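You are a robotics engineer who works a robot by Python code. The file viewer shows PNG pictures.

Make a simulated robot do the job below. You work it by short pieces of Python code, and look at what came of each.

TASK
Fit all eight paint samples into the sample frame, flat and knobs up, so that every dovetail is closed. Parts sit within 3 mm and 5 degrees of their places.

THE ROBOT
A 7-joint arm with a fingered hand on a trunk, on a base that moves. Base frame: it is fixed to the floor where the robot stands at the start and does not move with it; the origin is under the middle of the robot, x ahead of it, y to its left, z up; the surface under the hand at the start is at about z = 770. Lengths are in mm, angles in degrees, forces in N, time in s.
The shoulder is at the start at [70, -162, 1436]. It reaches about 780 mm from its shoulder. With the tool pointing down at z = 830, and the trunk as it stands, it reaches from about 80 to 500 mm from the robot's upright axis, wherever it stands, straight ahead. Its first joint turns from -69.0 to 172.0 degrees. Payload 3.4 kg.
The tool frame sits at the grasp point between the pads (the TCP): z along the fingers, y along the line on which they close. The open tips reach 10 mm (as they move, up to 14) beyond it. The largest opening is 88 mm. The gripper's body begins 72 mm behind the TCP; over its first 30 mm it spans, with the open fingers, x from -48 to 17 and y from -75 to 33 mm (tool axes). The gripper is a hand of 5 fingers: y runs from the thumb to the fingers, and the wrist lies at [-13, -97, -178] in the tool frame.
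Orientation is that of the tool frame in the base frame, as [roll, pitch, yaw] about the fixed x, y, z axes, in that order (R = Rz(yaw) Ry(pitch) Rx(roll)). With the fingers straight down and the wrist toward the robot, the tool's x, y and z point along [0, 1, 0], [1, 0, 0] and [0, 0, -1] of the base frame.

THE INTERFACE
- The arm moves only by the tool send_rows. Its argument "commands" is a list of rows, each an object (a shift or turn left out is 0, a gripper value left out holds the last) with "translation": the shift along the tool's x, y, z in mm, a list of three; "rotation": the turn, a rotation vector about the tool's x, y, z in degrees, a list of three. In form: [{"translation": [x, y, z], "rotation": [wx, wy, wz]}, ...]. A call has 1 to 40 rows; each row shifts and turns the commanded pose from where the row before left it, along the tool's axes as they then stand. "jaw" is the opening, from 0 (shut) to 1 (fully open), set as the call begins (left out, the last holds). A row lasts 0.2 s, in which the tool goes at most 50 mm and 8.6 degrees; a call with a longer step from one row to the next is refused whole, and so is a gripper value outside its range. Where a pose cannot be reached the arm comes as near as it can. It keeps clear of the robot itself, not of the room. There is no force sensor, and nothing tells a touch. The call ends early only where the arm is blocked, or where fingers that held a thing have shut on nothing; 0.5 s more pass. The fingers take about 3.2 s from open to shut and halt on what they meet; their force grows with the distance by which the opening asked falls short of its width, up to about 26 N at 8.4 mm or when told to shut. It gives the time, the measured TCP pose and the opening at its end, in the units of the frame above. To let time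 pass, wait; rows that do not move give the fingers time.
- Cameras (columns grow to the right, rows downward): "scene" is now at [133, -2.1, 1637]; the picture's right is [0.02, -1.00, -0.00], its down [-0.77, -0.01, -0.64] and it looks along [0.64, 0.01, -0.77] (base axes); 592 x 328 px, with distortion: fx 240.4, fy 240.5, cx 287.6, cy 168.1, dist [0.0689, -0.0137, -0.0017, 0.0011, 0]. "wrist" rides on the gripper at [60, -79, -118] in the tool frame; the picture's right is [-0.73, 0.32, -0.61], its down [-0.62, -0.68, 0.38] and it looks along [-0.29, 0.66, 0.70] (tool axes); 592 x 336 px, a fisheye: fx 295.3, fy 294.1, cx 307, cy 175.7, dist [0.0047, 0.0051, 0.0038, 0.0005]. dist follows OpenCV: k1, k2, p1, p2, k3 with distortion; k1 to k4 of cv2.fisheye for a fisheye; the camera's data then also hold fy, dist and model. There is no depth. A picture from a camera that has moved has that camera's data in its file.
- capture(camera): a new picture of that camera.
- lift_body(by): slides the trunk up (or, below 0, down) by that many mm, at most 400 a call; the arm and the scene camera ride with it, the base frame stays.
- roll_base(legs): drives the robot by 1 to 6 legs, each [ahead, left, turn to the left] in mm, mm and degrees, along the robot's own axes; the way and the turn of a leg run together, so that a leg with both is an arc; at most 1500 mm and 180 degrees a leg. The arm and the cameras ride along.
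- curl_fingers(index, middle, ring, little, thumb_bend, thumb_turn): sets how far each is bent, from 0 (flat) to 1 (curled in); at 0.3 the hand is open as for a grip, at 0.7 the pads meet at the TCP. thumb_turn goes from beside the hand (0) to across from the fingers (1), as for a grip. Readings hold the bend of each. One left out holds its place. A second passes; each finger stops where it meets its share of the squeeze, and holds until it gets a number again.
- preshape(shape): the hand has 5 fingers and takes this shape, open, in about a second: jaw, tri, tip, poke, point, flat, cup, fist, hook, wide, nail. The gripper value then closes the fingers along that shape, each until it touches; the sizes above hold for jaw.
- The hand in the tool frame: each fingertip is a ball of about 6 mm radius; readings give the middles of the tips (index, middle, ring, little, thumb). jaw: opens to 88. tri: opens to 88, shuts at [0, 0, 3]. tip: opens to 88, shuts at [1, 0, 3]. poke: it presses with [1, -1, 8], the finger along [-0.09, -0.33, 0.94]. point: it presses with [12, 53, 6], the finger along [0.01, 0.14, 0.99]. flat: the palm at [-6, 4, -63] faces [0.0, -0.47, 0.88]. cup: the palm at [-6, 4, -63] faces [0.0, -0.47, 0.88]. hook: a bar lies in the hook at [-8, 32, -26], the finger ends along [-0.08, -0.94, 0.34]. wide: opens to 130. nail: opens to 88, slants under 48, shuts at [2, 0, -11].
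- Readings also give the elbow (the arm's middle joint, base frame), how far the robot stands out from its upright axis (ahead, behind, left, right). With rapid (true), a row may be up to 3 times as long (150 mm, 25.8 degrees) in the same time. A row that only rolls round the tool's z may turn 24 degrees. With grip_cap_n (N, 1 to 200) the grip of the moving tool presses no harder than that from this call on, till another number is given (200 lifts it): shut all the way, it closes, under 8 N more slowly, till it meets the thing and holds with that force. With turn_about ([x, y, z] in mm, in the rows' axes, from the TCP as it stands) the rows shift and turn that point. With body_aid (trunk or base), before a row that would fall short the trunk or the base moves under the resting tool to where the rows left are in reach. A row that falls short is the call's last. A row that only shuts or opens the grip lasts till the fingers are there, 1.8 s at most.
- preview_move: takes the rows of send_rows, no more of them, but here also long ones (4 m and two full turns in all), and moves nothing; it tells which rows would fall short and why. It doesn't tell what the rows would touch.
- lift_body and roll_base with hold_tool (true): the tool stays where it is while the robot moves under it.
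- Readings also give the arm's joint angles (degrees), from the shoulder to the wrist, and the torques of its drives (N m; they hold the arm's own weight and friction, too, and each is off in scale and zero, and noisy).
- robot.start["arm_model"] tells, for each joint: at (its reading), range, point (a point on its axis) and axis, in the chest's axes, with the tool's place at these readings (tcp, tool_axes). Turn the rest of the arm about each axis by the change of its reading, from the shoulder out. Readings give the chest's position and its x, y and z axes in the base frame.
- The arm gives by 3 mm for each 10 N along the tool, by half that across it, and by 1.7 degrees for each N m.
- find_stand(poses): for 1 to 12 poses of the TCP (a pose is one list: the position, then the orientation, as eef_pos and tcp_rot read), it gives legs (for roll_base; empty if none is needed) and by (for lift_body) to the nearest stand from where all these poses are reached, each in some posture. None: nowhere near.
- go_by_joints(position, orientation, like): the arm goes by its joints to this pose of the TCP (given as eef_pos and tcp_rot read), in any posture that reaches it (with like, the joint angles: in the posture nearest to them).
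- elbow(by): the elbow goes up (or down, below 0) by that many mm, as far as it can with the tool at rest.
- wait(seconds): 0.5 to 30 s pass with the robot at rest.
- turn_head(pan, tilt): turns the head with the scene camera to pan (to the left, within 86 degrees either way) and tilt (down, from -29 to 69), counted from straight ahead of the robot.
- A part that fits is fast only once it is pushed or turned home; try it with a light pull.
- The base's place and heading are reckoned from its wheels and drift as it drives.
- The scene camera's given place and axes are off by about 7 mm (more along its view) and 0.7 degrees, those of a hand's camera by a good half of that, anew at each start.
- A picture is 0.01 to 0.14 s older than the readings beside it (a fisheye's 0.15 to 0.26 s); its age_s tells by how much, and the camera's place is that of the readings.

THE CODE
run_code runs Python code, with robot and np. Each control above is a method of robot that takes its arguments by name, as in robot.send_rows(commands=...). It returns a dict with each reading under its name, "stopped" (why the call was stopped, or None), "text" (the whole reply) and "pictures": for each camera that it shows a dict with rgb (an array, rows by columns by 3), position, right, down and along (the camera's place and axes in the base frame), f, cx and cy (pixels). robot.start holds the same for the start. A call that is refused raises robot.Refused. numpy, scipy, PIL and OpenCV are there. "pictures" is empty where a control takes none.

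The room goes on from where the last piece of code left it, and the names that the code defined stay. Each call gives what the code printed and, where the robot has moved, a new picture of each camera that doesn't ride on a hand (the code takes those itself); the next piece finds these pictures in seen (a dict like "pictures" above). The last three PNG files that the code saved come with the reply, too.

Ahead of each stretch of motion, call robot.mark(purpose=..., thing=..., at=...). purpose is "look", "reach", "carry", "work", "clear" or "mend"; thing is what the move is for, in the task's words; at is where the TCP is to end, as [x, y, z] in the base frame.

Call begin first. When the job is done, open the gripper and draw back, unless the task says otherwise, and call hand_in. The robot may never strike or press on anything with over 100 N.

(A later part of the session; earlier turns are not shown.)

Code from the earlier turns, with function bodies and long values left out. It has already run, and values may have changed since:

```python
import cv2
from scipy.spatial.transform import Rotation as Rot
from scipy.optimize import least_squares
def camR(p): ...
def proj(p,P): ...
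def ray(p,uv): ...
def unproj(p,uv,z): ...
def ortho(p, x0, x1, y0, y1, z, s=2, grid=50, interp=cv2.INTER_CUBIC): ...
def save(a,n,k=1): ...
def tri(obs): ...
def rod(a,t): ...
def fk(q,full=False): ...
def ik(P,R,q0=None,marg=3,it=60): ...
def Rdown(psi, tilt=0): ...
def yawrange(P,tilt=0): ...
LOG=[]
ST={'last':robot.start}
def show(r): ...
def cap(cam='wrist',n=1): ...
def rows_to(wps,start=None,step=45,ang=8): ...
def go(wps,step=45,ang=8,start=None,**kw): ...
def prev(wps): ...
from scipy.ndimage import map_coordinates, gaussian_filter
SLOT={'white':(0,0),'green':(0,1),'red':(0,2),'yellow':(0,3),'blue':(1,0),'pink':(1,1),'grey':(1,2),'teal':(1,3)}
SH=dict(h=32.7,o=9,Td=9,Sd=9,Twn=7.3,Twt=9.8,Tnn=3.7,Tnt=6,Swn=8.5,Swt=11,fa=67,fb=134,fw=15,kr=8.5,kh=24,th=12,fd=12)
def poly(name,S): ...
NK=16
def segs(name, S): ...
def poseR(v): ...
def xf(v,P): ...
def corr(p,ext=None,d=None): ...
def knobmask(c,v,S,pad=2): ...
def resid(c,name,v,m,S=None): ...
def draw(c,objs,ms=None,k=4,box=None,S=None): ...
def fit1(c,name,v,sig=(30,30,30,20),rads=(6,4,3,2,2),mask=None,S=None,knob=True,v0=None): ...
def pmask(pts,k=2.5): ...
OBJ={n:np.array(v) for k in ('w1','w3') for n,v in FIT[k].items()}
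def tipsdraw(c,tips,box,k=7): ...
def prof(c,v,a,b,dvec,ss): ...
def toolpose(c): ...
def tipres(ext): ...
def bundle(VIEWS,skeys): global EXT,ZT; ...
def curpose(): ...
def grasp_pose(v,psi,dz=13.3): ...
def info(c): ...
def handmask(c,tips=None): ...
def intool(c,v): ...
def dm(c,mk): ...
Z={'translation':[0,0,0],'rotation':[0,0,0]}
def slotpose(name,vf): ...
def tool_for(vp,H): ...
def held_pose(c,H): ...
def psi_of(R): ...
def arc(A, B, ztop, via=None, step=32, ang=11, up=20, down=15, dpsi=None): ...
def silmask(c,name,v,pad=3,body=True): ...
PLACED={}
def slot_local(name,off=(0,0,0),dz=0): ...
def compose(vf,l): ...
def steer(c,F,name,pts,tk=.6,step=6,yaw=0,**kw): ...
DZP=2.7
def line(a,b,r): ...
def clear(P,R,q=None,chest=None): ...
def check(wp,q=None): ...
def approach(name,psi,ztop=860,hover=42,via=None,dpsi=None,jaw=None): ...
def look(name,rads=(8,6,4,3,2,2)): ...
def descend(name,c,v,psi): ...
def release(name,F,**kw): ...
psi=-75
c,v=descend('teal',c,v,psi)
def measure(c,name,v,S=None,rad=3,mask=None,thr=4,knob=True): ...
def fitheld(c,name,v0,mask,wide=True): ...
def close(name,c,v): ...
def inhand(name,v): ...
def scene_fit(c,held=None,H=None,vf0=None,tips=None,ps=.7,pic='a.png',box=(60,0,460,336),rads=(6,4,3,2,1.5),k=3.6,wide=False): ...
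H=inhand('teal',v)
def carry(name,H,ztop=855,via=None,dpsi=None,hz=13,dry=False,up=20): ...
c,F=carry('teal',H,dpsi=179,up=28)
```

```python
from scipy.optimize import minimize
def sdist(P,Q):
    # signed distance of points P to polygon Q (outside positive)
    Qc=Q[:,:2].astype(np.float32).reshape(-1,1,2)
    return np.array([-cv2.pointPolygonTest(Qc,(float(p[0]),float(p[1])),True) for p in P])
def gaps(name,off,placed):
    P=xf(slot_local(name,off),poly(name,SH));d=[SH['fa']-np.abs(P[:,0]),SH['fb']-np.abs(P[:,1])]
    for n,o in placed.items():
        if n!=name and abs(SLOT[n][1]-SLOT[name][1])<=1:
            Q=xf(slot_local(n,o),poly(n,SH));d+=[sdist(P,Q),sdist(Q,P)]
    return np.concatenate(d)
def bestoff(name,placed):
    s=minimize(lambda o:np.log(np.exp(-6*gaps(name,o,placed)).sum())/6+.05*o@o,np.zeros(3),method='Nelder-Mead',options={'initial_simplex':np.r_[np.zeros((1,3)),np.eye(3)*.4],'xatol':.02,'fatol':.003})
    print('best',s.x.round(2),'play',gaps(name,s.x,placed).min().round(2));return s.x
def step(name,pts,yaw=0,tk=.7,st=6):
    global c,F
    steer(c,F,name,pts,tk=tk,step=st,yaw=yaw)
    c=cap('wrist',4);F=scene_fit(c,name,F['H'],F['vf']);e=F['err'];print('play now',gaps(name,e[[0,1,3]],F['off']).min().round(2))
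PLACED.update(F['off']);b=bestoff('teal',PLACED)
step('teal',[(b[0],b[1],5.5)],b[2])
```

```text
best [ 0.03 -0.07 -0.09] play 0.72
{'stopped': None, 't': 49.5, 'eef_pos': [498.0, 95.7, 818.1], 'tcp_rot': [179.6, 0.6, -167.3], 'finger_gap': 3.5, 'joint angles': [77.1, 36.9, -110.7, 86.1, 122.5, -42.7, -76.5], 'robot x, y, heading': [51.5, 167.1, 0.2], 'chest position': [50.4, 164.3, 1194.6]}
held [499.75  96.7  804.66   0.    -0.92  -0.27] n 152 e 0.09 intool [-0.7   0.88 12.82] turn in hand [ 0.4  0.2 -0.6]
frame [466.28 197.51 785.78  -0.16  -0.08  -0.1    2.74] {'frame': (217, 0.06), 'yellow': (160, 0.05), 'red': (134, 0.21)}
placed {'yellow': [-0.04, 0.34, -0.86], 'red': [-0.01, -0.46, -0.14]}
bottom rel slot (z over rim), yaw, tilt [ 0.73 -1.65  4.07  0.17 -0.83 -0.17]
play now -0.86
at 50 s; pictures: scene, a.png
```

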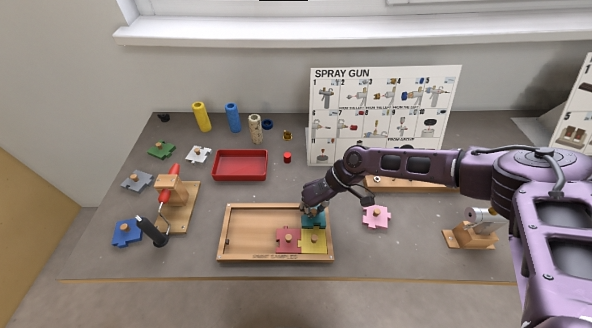

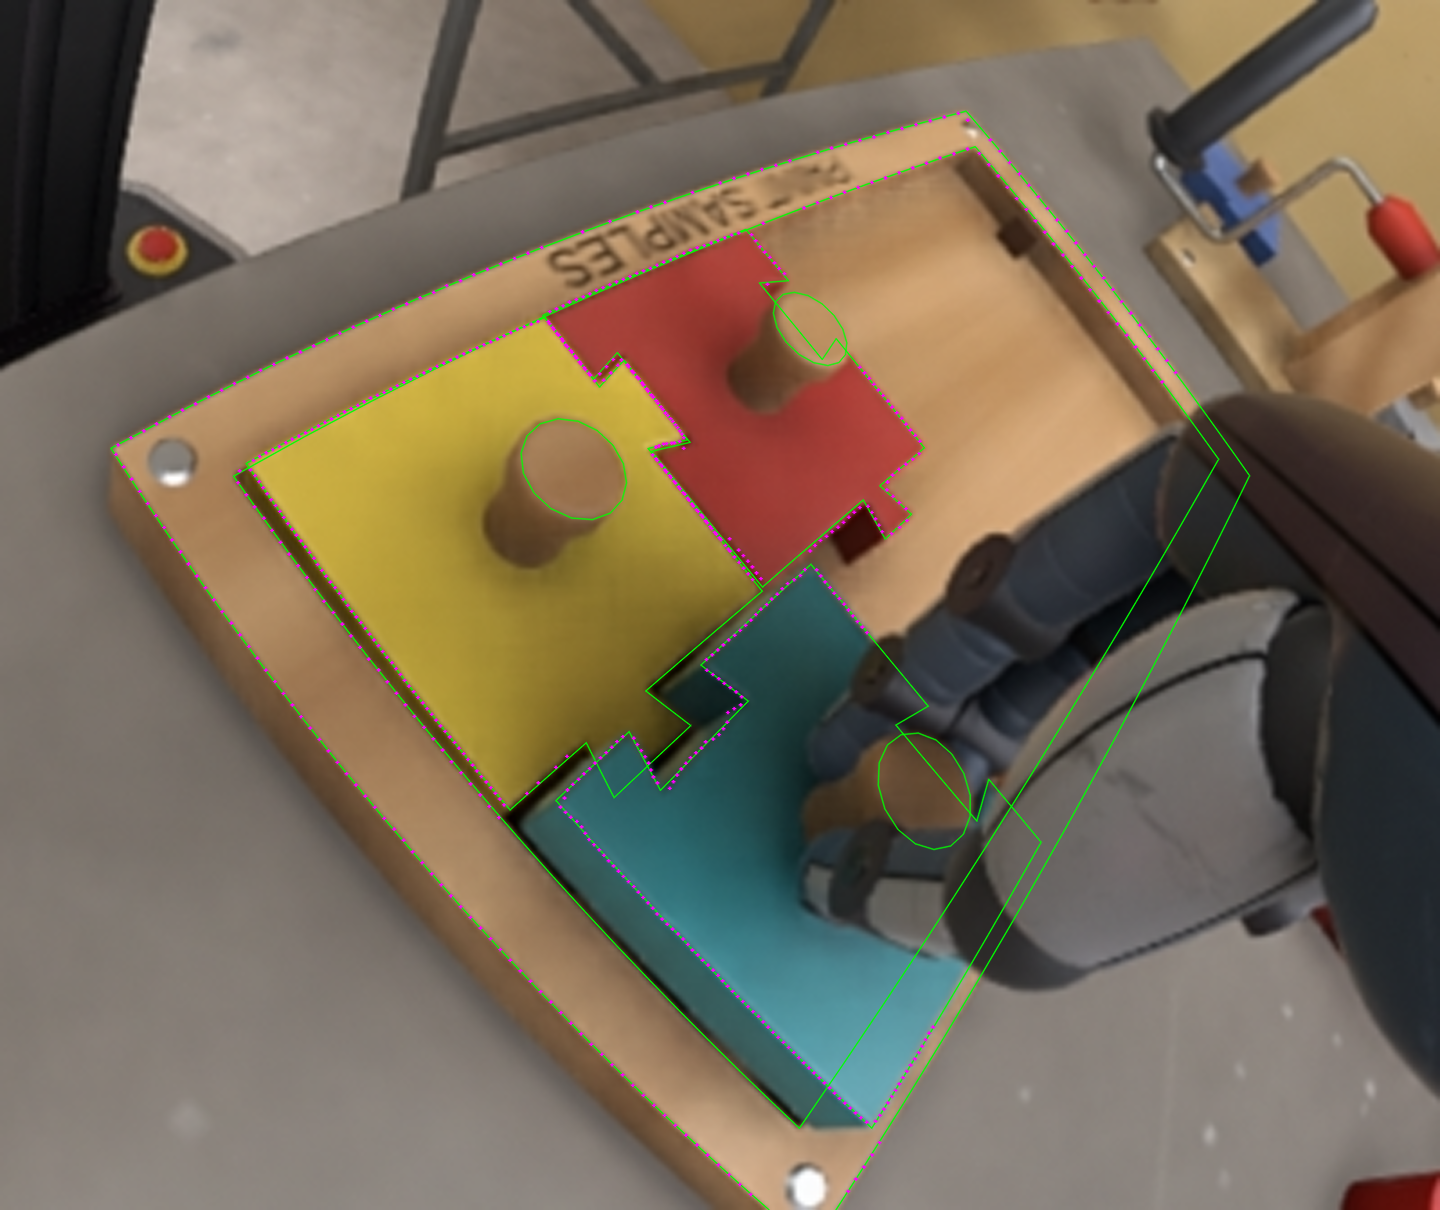

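```python
step('teal',[(b[0],b[1],4.0)],F['err'][3],tk=0)
```

```text
{'stopped': None, 't': 50.2, 'eef_pos': [498.2, 97.8, 819.6], 'tcp_rot': [179.6, 0.6, -167.3], 'finger_gap': 3.5, 'joint angles': [77.2, 36.8, -110.8, 86.2, 122.4, -42.6, -76.3], 'robot x, y, heading': [51.5, 167.1, 0.2], 'chest position': [50.5, 164.3, 1194.6]}
held [499.24  98.12 805.72   0.08  -0.96  -0.17] n 152 e 0.11 intool [-0.66  0.84 12.75] turn in hand [ 0.   0.1 -0. ]
frame [466.16 197.69 787.3   -0.12  -0.07   0.03   2.73] {'frame': (221, 0.08), 'yellow': (158, 0.07), 'red': (134, 0.23)}
placed {'yellow': [-0.07, 0.34, -0.8], 'red': [-0.03, -0.55, -0.22]}
bottom rel slot (z over rim), yaw, tilt [ 0.23 -0.45  3.72  0.2  -0.89 -0.2 ]
play now 0.32
at 50 s; pictures: scene, a.png
```

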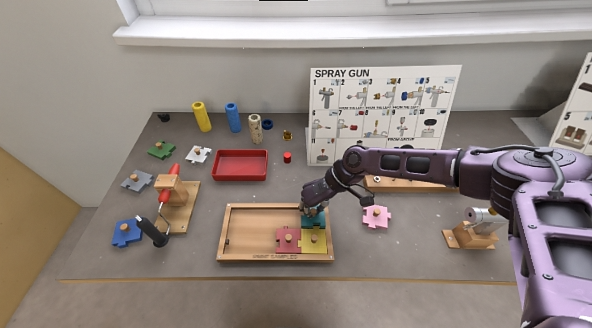

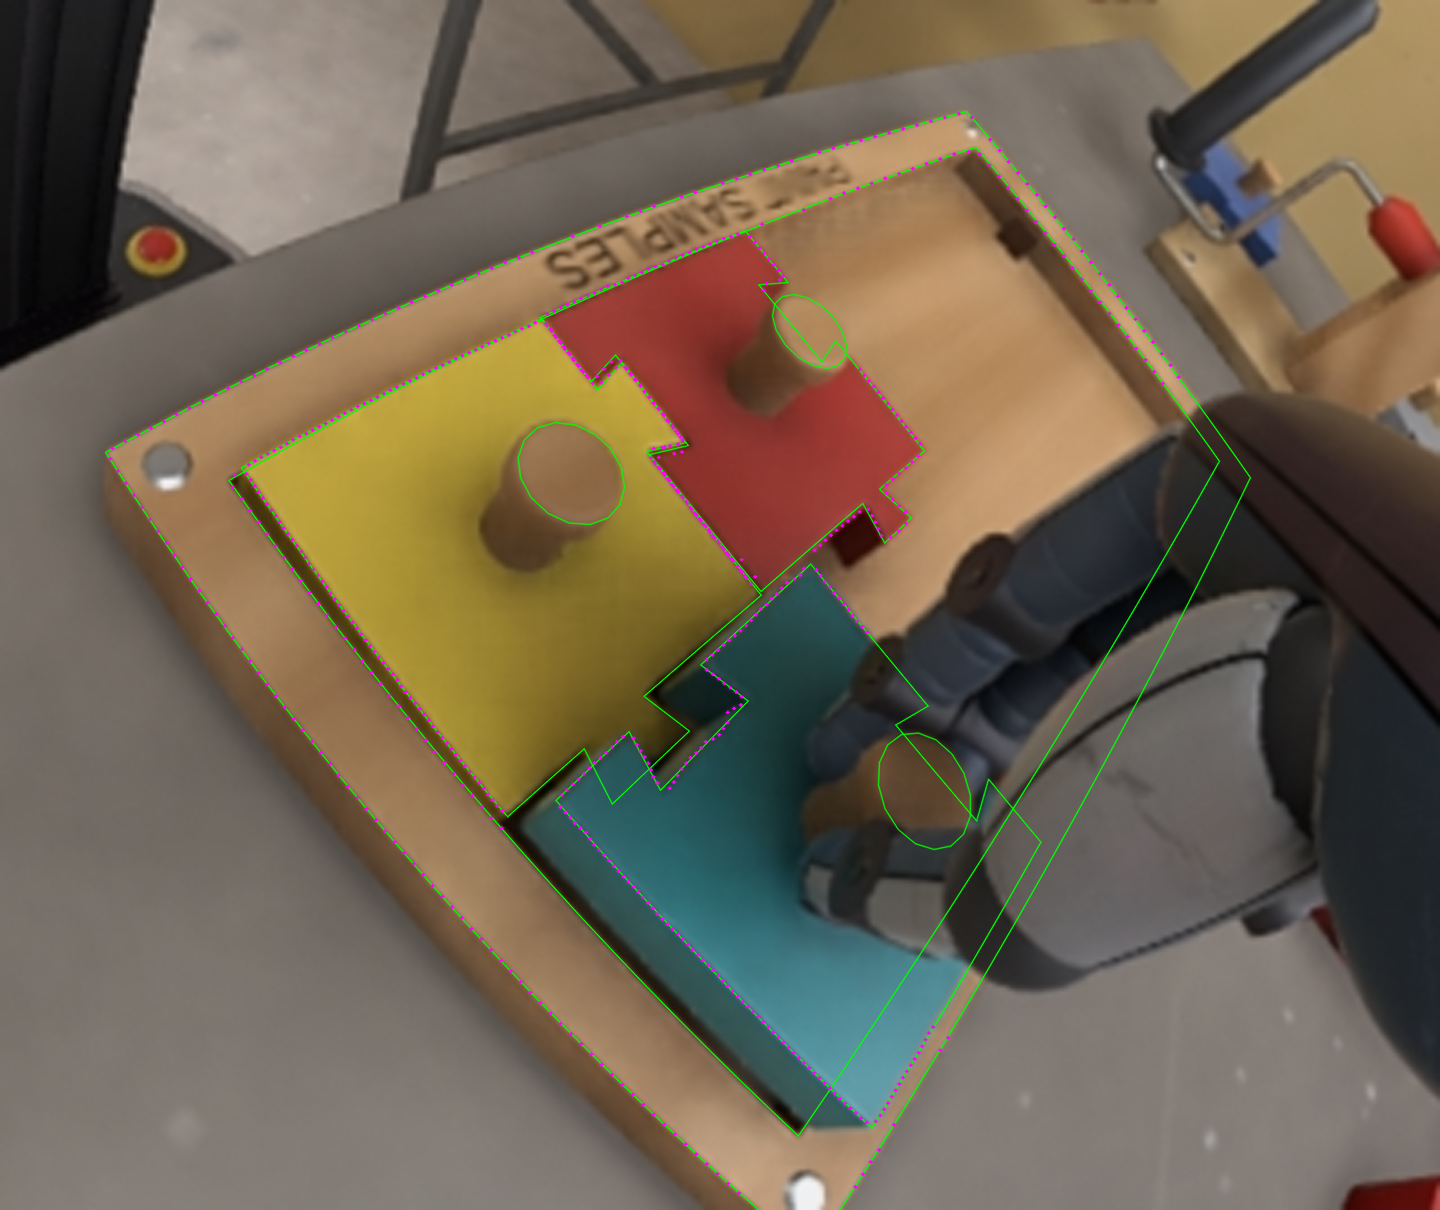

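```python
step('teal',[(0,0.1,1.5),(0,0.1,-3)],F['err'][3],tk=0,st=3)
```

```text
{'stopped': None, 't': 51.5, 'eef_pos': [496.6, 99.2, 812.6], 'tcp_rot': [179.6, 0.6, -167.3], 'finger_gap': 3.3, 'joint angles': [76.2, 36.3, -110.6, 85.5, 122.1, -42.2, -76.6], 'robot x, y, heading': [51.5, 167.1, 0.2], 'chest position': [50.5, 164.4, 1194.6]}
held [498.92  98.82 798.82   0.88  -1.31   0.95] n 146 e 0.1 intool [-0.67  0.72 12.7 ] turn in hand [ 0.1  1.1 -0.8]
frame [467.02 197.21 787.05  -0.13  -0.06   0.05   2.74] {'frame': (228, 0.08), 'yellow': (161, 0.07), 'red': (133, 0.2)}
placed {'yellow': [-0.31, 0.34, -0.4], 'red': [0.02, -0.66, -0.07]}
bottom rel slot (z over rim), yaw, tilt [-1.22  0.66 -2.9   1.02 -1.24  0.91]
play now -0.04
at 51 s; pictures: scene, a.png
```

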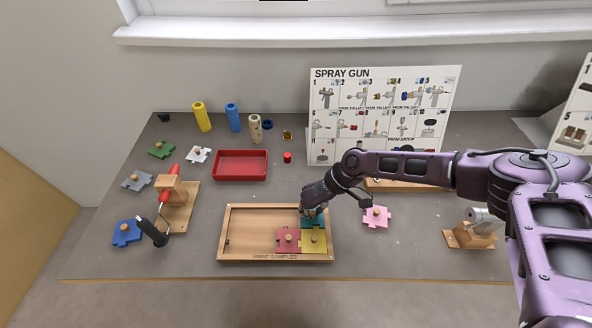

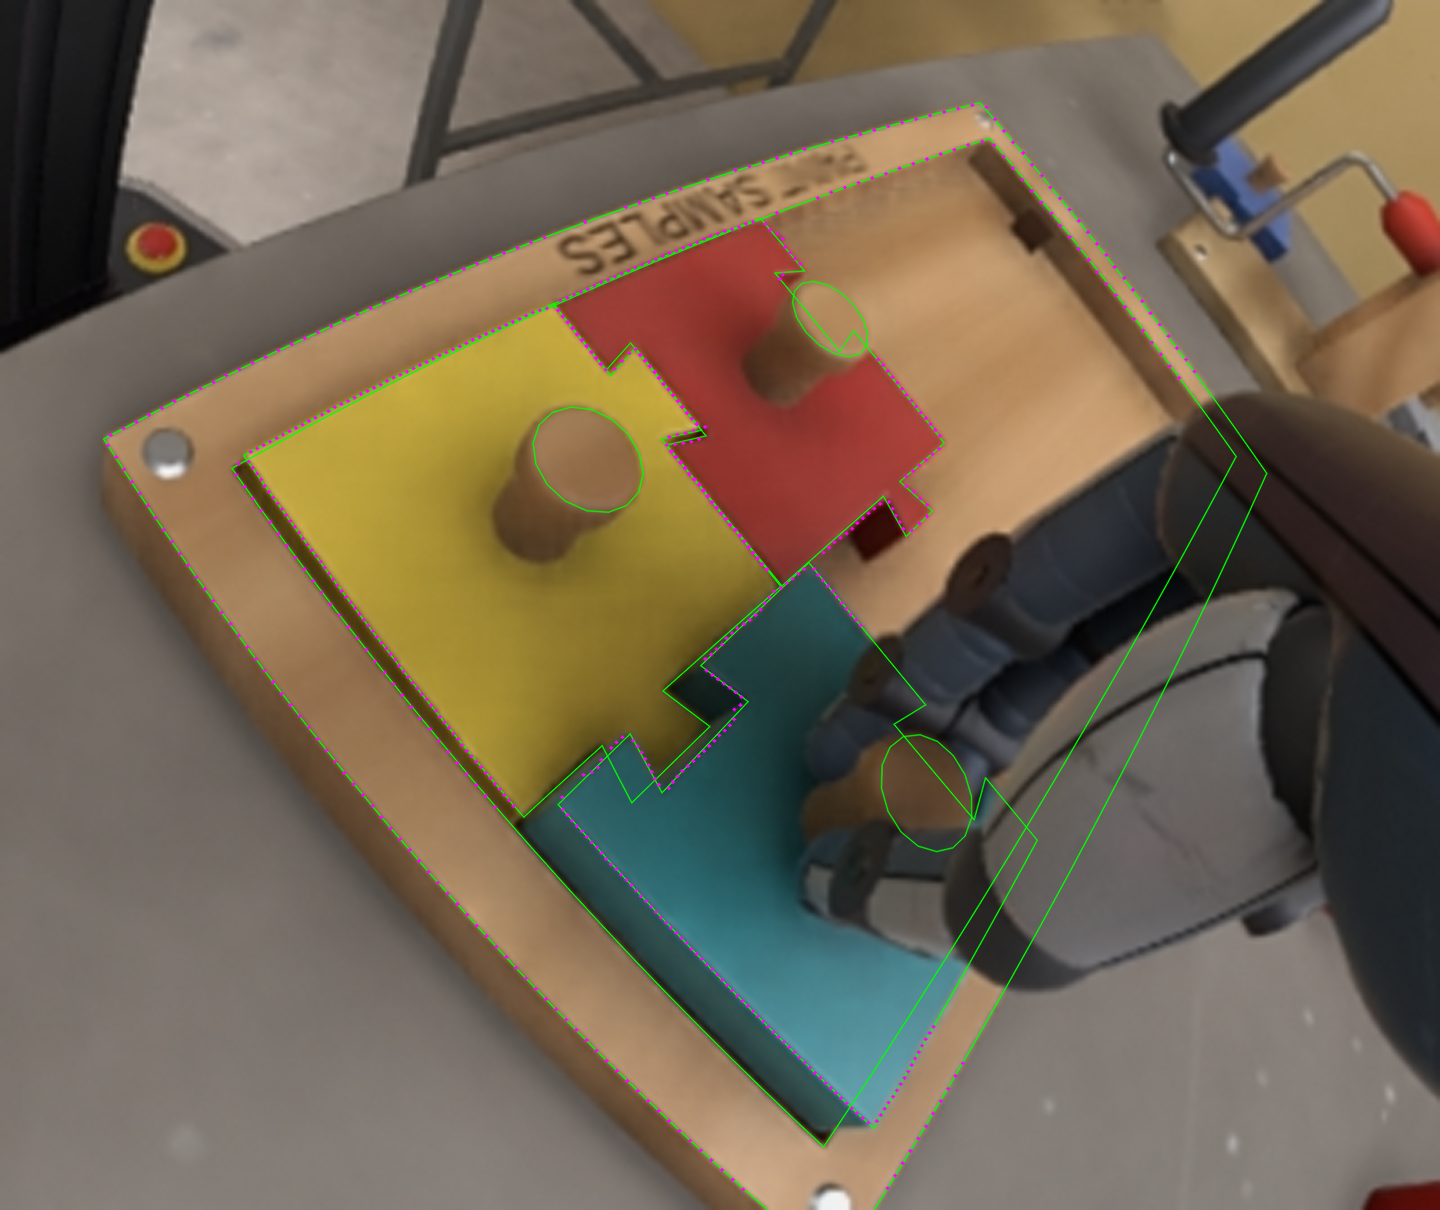

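```python
step('teal',[(0,0.1,-6),(0,0.1,-12.3)],.2,tk=.5,st=4);print(ST['last']['fingertips'])
```

```text
{'stopped': None, 't': 52.3, 'eef_pos': [497.2, 96.9, 803.6], 'tcp_rot': [179.0, 1.3, -167.9], 'finger_gap': 3.2, 'joint angles': [74.4, 36.4, -109.8, 84.3, 122.2, -41.4, -78.2], 'robot x, y, heading': [51.5, 167.2, 0.2], 'chest position': [50.3, 164.3, 1194.6]}
held [498.17  97.57 791.01   1.07  -1.01   0.21] n 151 e 0.08 intool [-0.09  0.78 12.58] turn in hand [ 0.3 -0.3 -0.8]
frame [465.87 197.12 786.52  -0.24  -0.08   0.09   2.75] {'frame': (233, 0.08), 'yellow': (165, 0.06), 'red': (138, 0.27)}
placed {'yellow': [-0.2, 0.1, -0.6], 'red': [0.07, -0.63, 0.27]}
bottom rel slot (z over rim), yaw, tilt [ -0.41  -0.36 -10.2    1.31  -0.93   0.12]
play now -0.21
[[8.9, 6.6, 4.5], [-6.8, 6.6, 2.9], [-20.7, -4.1, -54.8], [-30.2, -5.2, -59.1], [-0.2, -10.9, 2.7]]
at 52 s; pictures: scene, a.png
```

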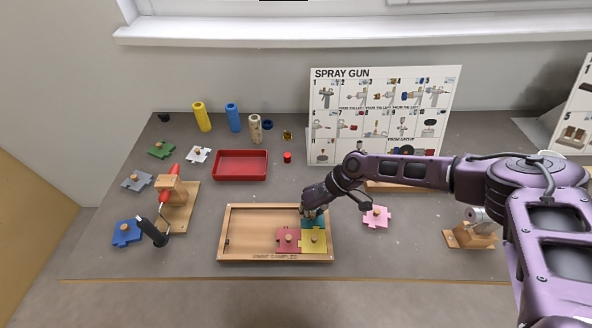

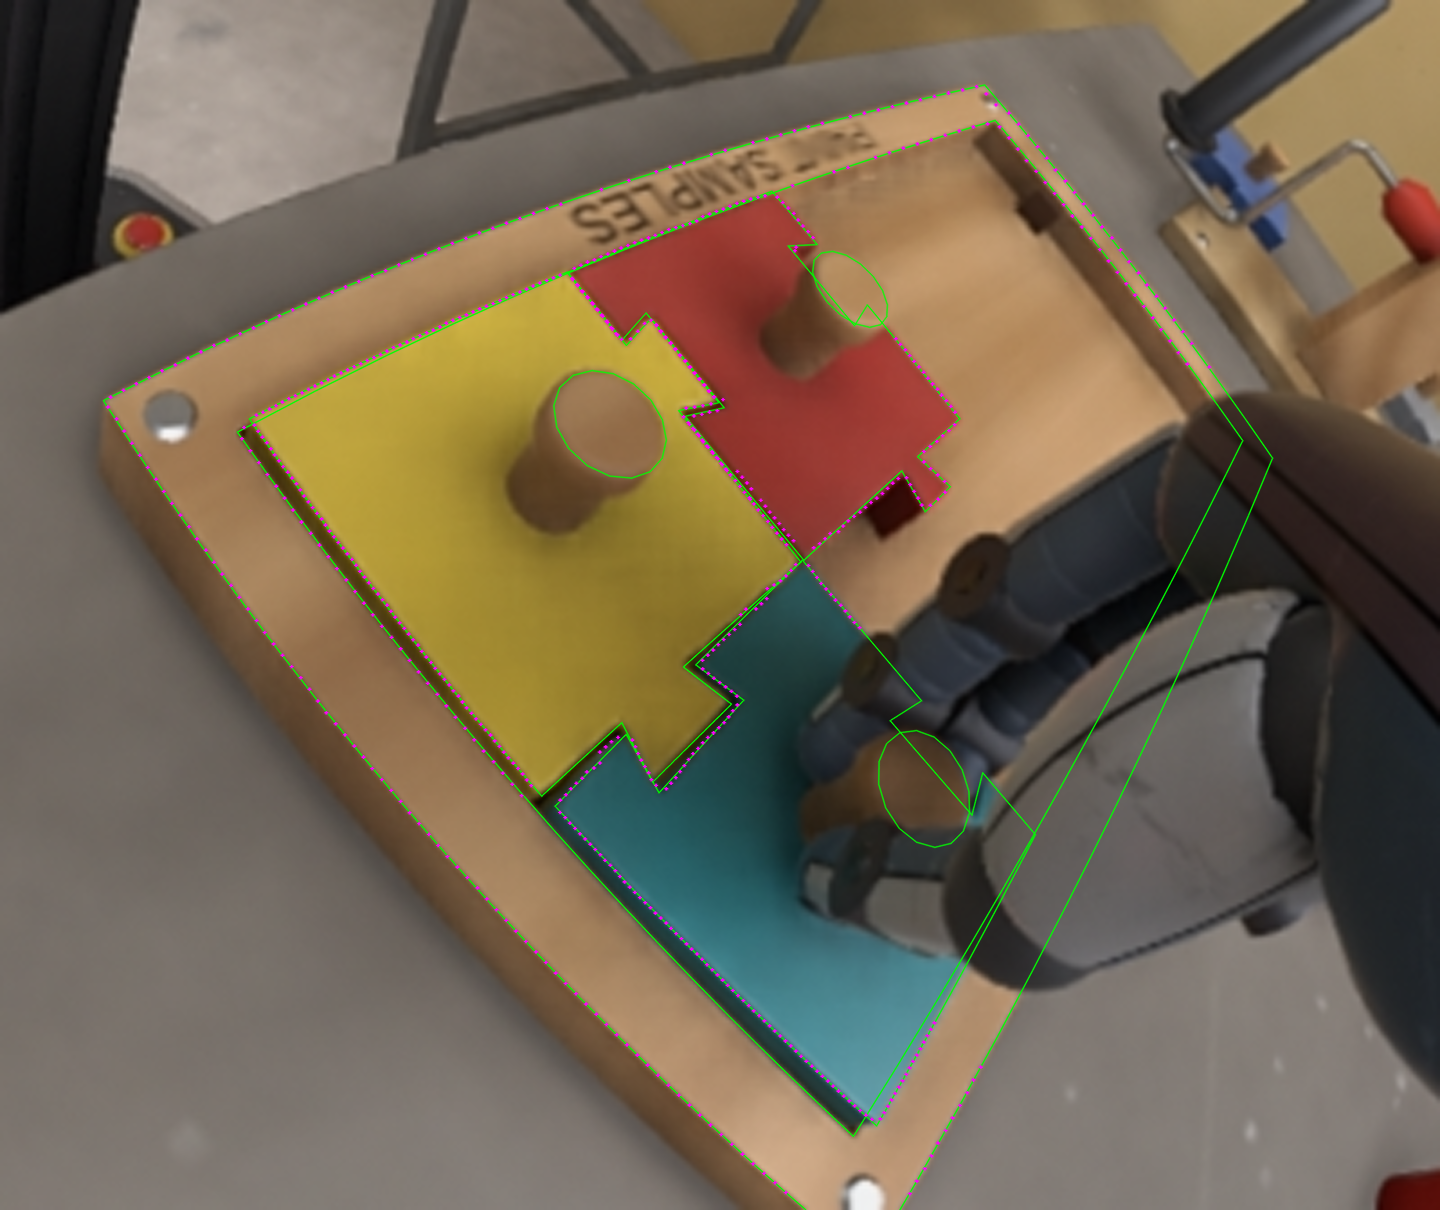

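```python
step('teal',[(0,0,-12.3)],.3,tk=0,st=4)
c,F2=release('teal',F)
```

```text
{'stopped': None, 't': 52.8, 'eef_pos': [497.3, 97.0, 803.4], 'tcp_rot': [178.7, 1.2, -168.8], 'finger_gap': 3.2, 'joint angles': [74.2, 36.5, -109.7, 84.3, 122.2, -40.8, -77.6], 'robot x, y, heading': [51.5, 167.1, 0.2], 'chest position': [49.3, 163.1, 1194.7]}
held [499.97  99.13 790.54   0.35   0.32  -0.19] n 150 e 0.12 intool [-0.46  1.02 13.07] turn in hand [-1.  -0.5 -0.1]
frame [468.4  198.57 788.51  -0.97   0.11  -0.01   2.76] {'frame': (234, 0.1), 'yellow': (167, 0.06), 'red': (137, 0.23)}
placed {'yellow': [-0.18, 0.11, -0.62], 'red': [0.01, -0.65, 0.04]}
bottom rel slot (z over rim), yaw, tilt [  0.2    0.47 -12.39   1.32   0.22  -0.18]
play now -0.12
{'stopped': None, 't': 55.3, 'eef_pos': [499.2, 98.9, 803.2], 'tcp_rot': [179.0, 1.3, -168.9], 'finger_gap': 30.2, 'joint angles': [74.3, 36.4, -109.9, 84.5, 121.9, -40.5, -77.0], 'robot x, y, heading': [51.5, 167.1, 0.2], 'chest position': [48.6, 165.1, 1195.4]}
frame [464.77 199.35 786.31  -0.12  -0.02   0.04   2.67] {'frame': (267, 0.07), 'yellow': (236, 0.09), 'red': (144, 0.35), 'teal': (135, 0.08)}
placed {'yellow': [-0.29, 0.22, -0.6], 'red': [0.12, -0.14, 0.3], 'teal': [0.1, 0.01, 1.21]}
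at 55 s; pictures: scene, a.png
```

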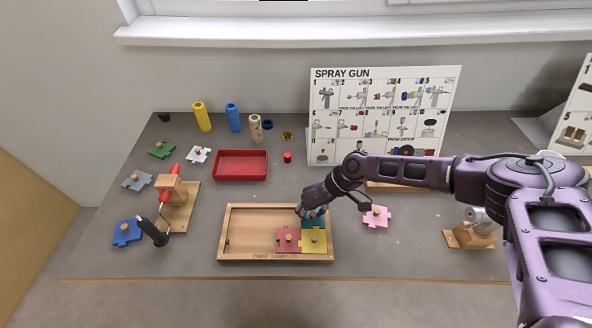

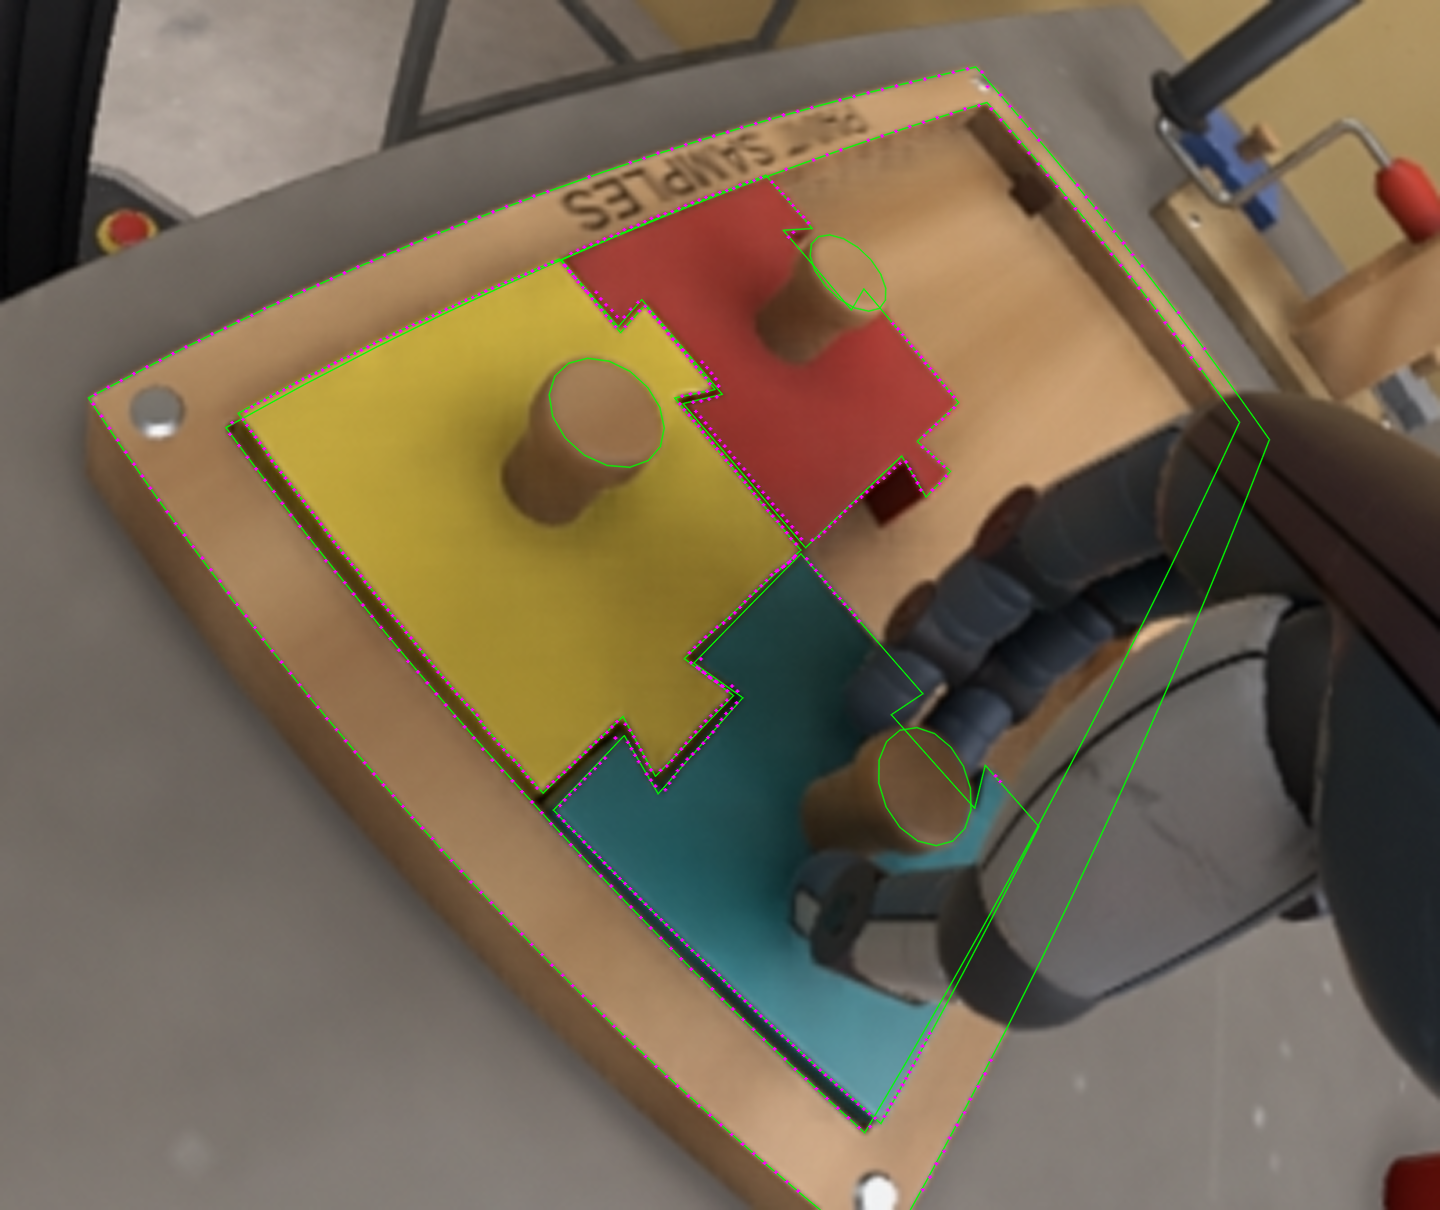

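```python
print(ST['last']['fingertips'])
PLACED.update(F2['off']);PLACED['red']=np.array([.05,-.5,.1])
psi=40
check(arc(curpose(),grasp_pose(OBJ['pink'],psi),860))
assert ST['last']['fingertips'][4][1]<-16
c,v=approach('pink',psi,ztop=850)
```

```text
[[6.8, 21.5, 3.3], [-8.3, 21.9, 2.9], [-20.8, -5.2, -46.8], [-31.2, -7.1, -51.5], [-0.5, -17.7, 2.1]]
n 11 ikerr 0.2 q [  88.   58. -136.   95.   77.   -5.    6.] {'gun': (36, 7, 10), 'bar': (31, 1, 10)}
{'stopped': None, 't': 58.0, 'eef_pos': [511.6, -85.6, 836.0], 'tcp_rot': [-180.0, -0.1, 130.1], 'finger_gap': 35.1, 'joint angles': [85.9, 65.8, -122.4, 101.9, 80.2, -18.3, -0.9], 'robot x, y, heading': [51.5, 167.2, 0.2], 'chest position': [49.0, 164.1, 1195.5]}
tool [512.33 -86.75 835.92] [-179.85   -0.16  129.87]
pink [514.52 -82.62 781.56 -14.26] 176 0.15 intool [ 1.61  4.47 54.35]
{'gun': (62, 2), 'needle': (68, 1), 'bar': (55, 0), 'poster': (124, 1), 'redcap': (255, 1)}
at 58 s; pictures: scene, a.png
```

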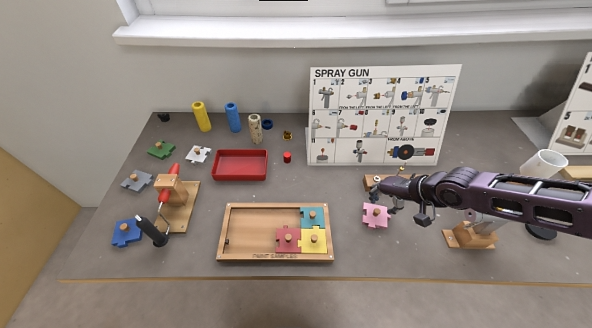

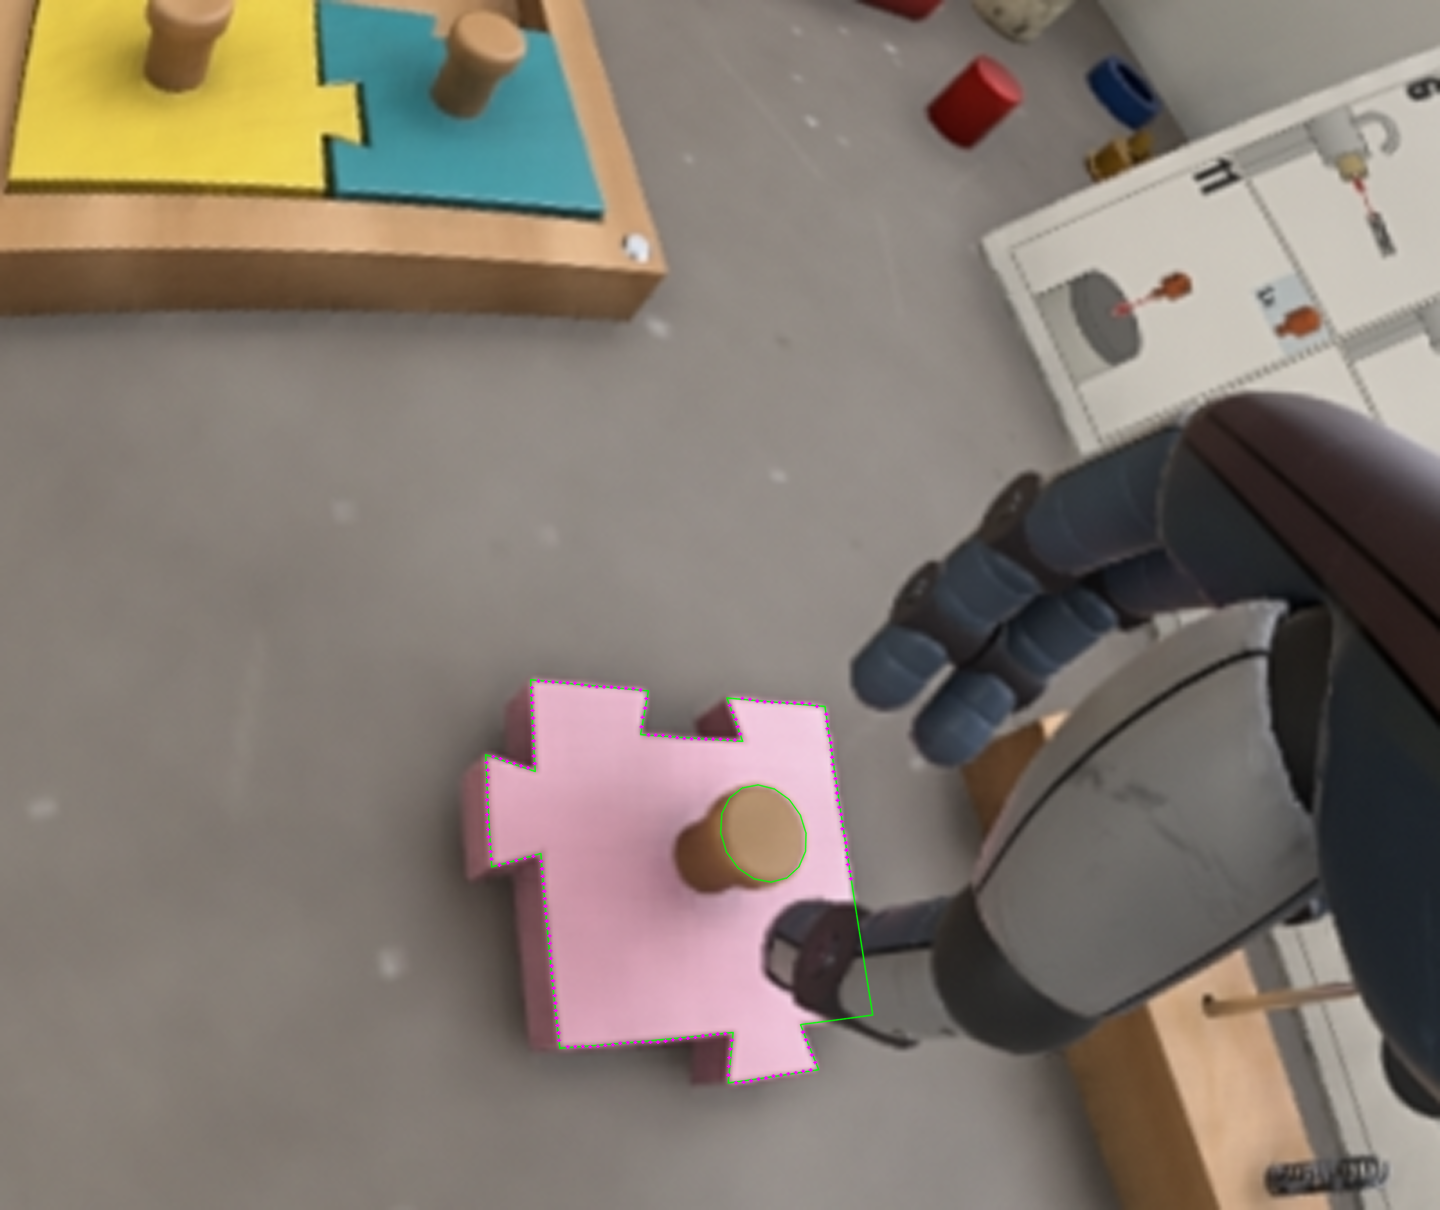

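```python
c,v=descend('pink',c,v,psi)
H=close('pink',c,v)
carry('pink',H,ztop=858,dry=True)
```

```text
{'stopped': None, 't': 59.2, 'eef_pos': [511.9, -81.0, 795.2], 'tcp_rot': [-180.0, -0.1, 130.1], 'finger_gap': 34.9, 'joint angles': [78.9, 61.6, -121.8, 96.3, 76.3, -12.8, 1.8], 'robot x, y, heading': [51.5, 167.1, 0.2], 'chest position': [48.9, 164.3, 1195.5]}
tool [511.3  -81.31 794.09] [-179.9    -0.16  130.03]
pink [513.38 -82.06 781.64 -14.16] 154 0.25 intool [-1.94  1.13 12.44]
{'gun': (43, 7), 'needle': (73, 1), 'bar': (31, 1), 'poster': (114, 1), 'redcap': (244, 1)}
{'stopped': None, 't': 60.9, 'eef_pos': [511.7, -81.3, 797.1], 'tcp_rot': [-180.0, -0.1, 130.1], 'finger_gap': 6.8, 'joint angles': [79.3, 61.6, -122.2, 96.1, 77.6, -12.6, 0.6], 'robot x, y, heading': [51.5, 167.2, 0.2], 'chest position': [49.1, 164.1, 1195.5]}
[[7.0, 8.7, 4.0], [-8.4, 4.4, 2.9], [-21.9, -5.6, -48.2], [-29.7, -7.0, -52.3], [0.4, -12.9, 2.0]]
[512.1  -82.72 781.81 -14.39   0.06   0.15] 165 0.26436050390530924 [ 0.42 -0.97 13.37]
n 14 ikerr 0.3 q [  73.   24. -107.  101.   43.  -40.   45.] {'gun': (45, 7, 0), 'bar': (44, 0, 0)}
every row is in reach
fingertips at the last pose, as now bent (base frame): [[499.0, 241.0, 825.0], [510.0, 230.0, 827.0], [514.0, 213.0, 878.0], [520.0, 207.0, 883.0], [493.0, 220.0, 827.0]]
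at 61 s; pictures: scene, a.png
```

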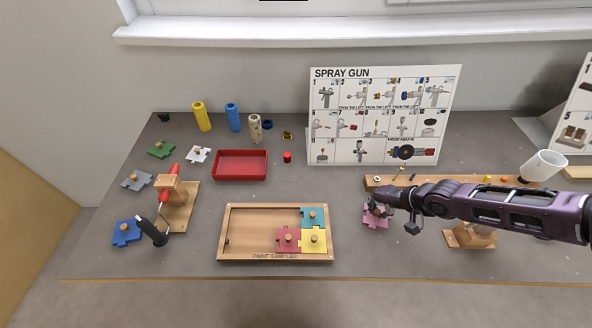

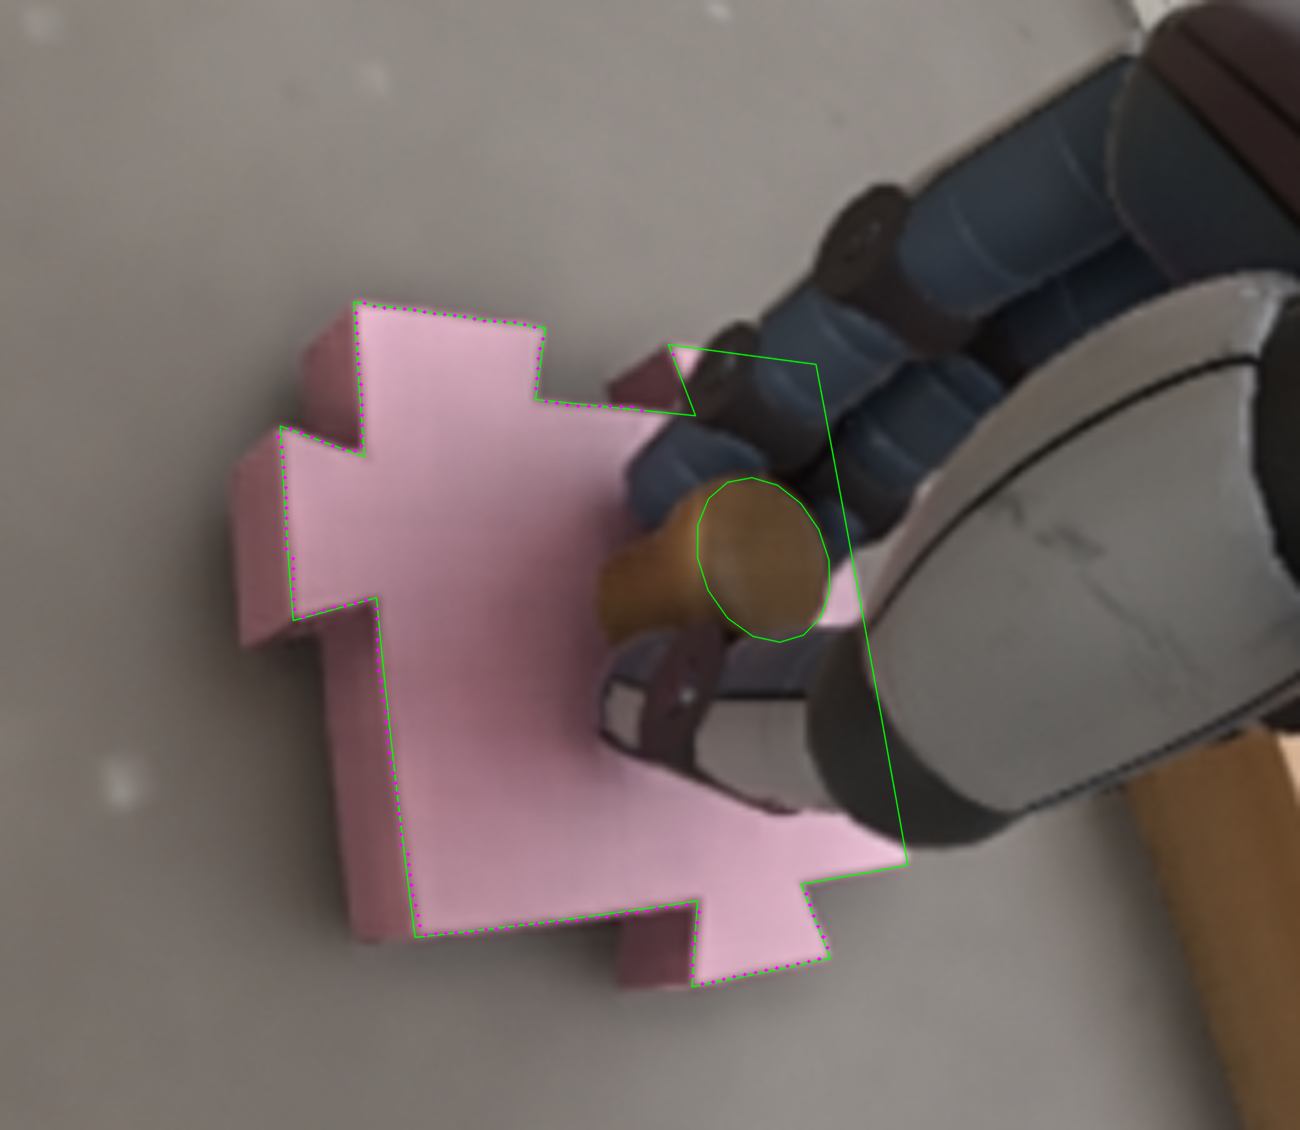

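```python
# refine shape from close, on-table views
CV=[]
for cc in LOG:
    if cc['model']!='fisheye':continue
    P,R=toolpose(cc)
    for n in('yellow','red','teal','pink'):
        if np.linalg.norm(P[:2]-OBJ[n][:2])<15 and P[2]<870:
            mk=handmask(cc,[[7,23,3],[-7,23,3],[0,0,0],[0,0,0],[0,-24,3]])|handmask(cc,[[7,8,3],[-7,8,3],[0,0,0],[0,0,0],[0,-11,3]])
            vv,m,e=fitheld(cc,n,np.r_[OBJ[n][:2],781,OBJ[n][3],0,0],mk);CV.append((corr(cc),n,vv,m));print(n,P[2].round(),vv.round(2),len(m),round(e,2))
keys=['o','Td','Sd','Twn','Twt','Tnn','Tnt','Swn','Swt']
x0=np.r_[[SH[k] for k in keys],np.concatenate([a[2] for a in CV])]
def f(x):
    S=dict(SH);S.update(zip(keys,x));V=x[len(keys):].reshape(-1,6);r=[V[:,4:].ravel()/.2,(x-x0)[:len(keys)]]
    for (cc,n,_,m),vv in zip(CV,V):
        e=resid(cc,n,vv,m,S);r.append(np.sign(e)*np.sqrt(np.log1p((e/.3)**2))*.6)
    return np.concatenate(r)
s=least_squares(f,x0,max_nfev=15);print(dict(zip(keys,s.x.round(2))),(f(x0)**2).sum(),2*s.cost);print(s.x[len(keys):].reshape(-1,6).round(2))
```

```text
yellow 864.0 [612.8  112.64 781.59 -12.99   0.13   0.25] 146 0.06
yellow 796.0 [613.01 111.88 779.15 -13.04   0.12   0.29] 130 0.08
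yellow 794.0 [612.67 111.6  780.78 -12.75   0.35   0.55] 133 0.14
red 834.0 [ 541.44 -223.78  781.97  -93.47    0.16   -0.21] 155 0.06
red 795.0 [ 541.39 -224.64  780.38  -93.23    0.21   -0.45] 139 0.08
red 794.0 [ 540.58 -222.03  781.27  -93.19    0.06   -0.04] 142 0.08
teal 832.0 [612.02 -26.8  777.79 179.77  -0.16  -0.24] 147 0.07
teal 794.0 [613.59 -24.04 781.75 180.75   0.36  -0.59] 146 0.13
teal 794.0 [614.04 -28.19 781.52 181.29   0.24  -0.75] 140 0.11
teal 794.0 [614.04 -28.18 781.53 181.3    0.27  -0.79] 140 0.11
pink 836.0 [514.45 -82.64 781.64 -14.16   0.36   0.22] 155 0.13
pink 794.0 [513.37 -82.06 781.64 -14.14   0.07   0.04] 151 0.24
pink 795.0 [512.11 -82.73 781.8  -14.41   0.08   0.12] 165 0.26
{'o': np.float64(8.14), 'Td': np.float64(8.92), 'Sd': np.float64(8.97), 'Twn': np.float64(7.27), 'Twt': np.float64(9.77), 'Tnn': np.float64(3.31), 'Tnt': np.float64(5.82), 'Swn': np.float64(8.8), 'Swt': np.float64(11.28)} 287.3154210650025 212.2476227793297
[[ 612.8   112.66  781.64  -13.01    0.04    0.13]
 [ 613.    111.9   779.32  -13.05    0.02    0.04]
 [ 612.66  111.61  781.08  -12.84    0.02    0.09]
 [ 541.45 -223.82  781.95  -93.5     0.09   -0.03]
 [ 541.39 -224.71  780.37  -93.36    0.04   -0.09]
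 [ 540.59 -222.06  781.25  -93.2     0.03    0.01]
 [ 612.04  -26.79  777.82  179.68   -0.09   -0.07]
 [ 613.54  -24.2   781.6   180.57    0.08   -0.1 ]
 [ 613.97  -28.33  781.42  181.05    0.     -0.19]
 [ 613.98  -28.33  781.42  181.06    0.01   -0.19]
 [ 514.41  -82.67  781.76  -14.24    0.11    0.09]
 [ 513.27  -82.09  781.77  -14.16    0.02   -0.01]
 [ 512.03  -82.77  781.9   -14.46    0.04    0.01]]
at 61 s; pictures: none, as the robot has not moved
```

```python
SH.update({k:float(x) for k,x in zip(keys,s.x)})
OBJ['frame']=np.array([466.8,196.3,787.0,-.2])
c,F=carry('pink',H,ztop=858)
```

```text
n 14 ikerr 0.3 q [  73.   24. -107.  101.   43.  -40.   45.] {'gun': (45, 7, 0), 'bar': (44, 0, 0)}
{'stopped': None, 't': 64.6, 'eef_pos': [501.5, 230.3, 827.5], 'tcp_rot': [179.6, 0.4, 144.4], 'finger_gap': 5.1, 'joint angles': [71.7, 23.5, -105.0, 100.8, 42.0, -41.5, 43.3], 'robot x, y, heading': [51.5, 167.2, 0.2], 'chest position': [50.3, 166.0, 1195.3]}
[[8.3, 8.1, 3.5], [-7.9, 2.9, 3.0], [-21.0, -4.3, -54.7], [-31.8, -4.2, -59.5], [-1.6, -9.9, 0.7]]
tool [500.78 230.29 826.16] [179.74   0.48 144.41]
held [500.46 231.36 813.68   9.76  -2.98   2.74] n 167 e 0.22 intool [ 0.98  0.63 12.48] turn in hand [ 4.1  1.3 -9.7]
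frame [466.42 196.33 786.38  -0.28  -0.14  -0.     2.7 ] {'frame': (267, 0.08), 'yellow': (0, None), 'red': (104, 0.2), 'teal': (0, None)}
placed {'yellow': [-0.29, 0.22, -0.6], 'red': [0.48, -0.68, -0.1], 'teal': [0.1, 0.01, 1.21]}
bottom rel slot (z over rim), yaw, tilt [ 0.09  1.3  12.82 10.04 -2.83  2.74]
at 65 s; pictures: scene, a.png
```

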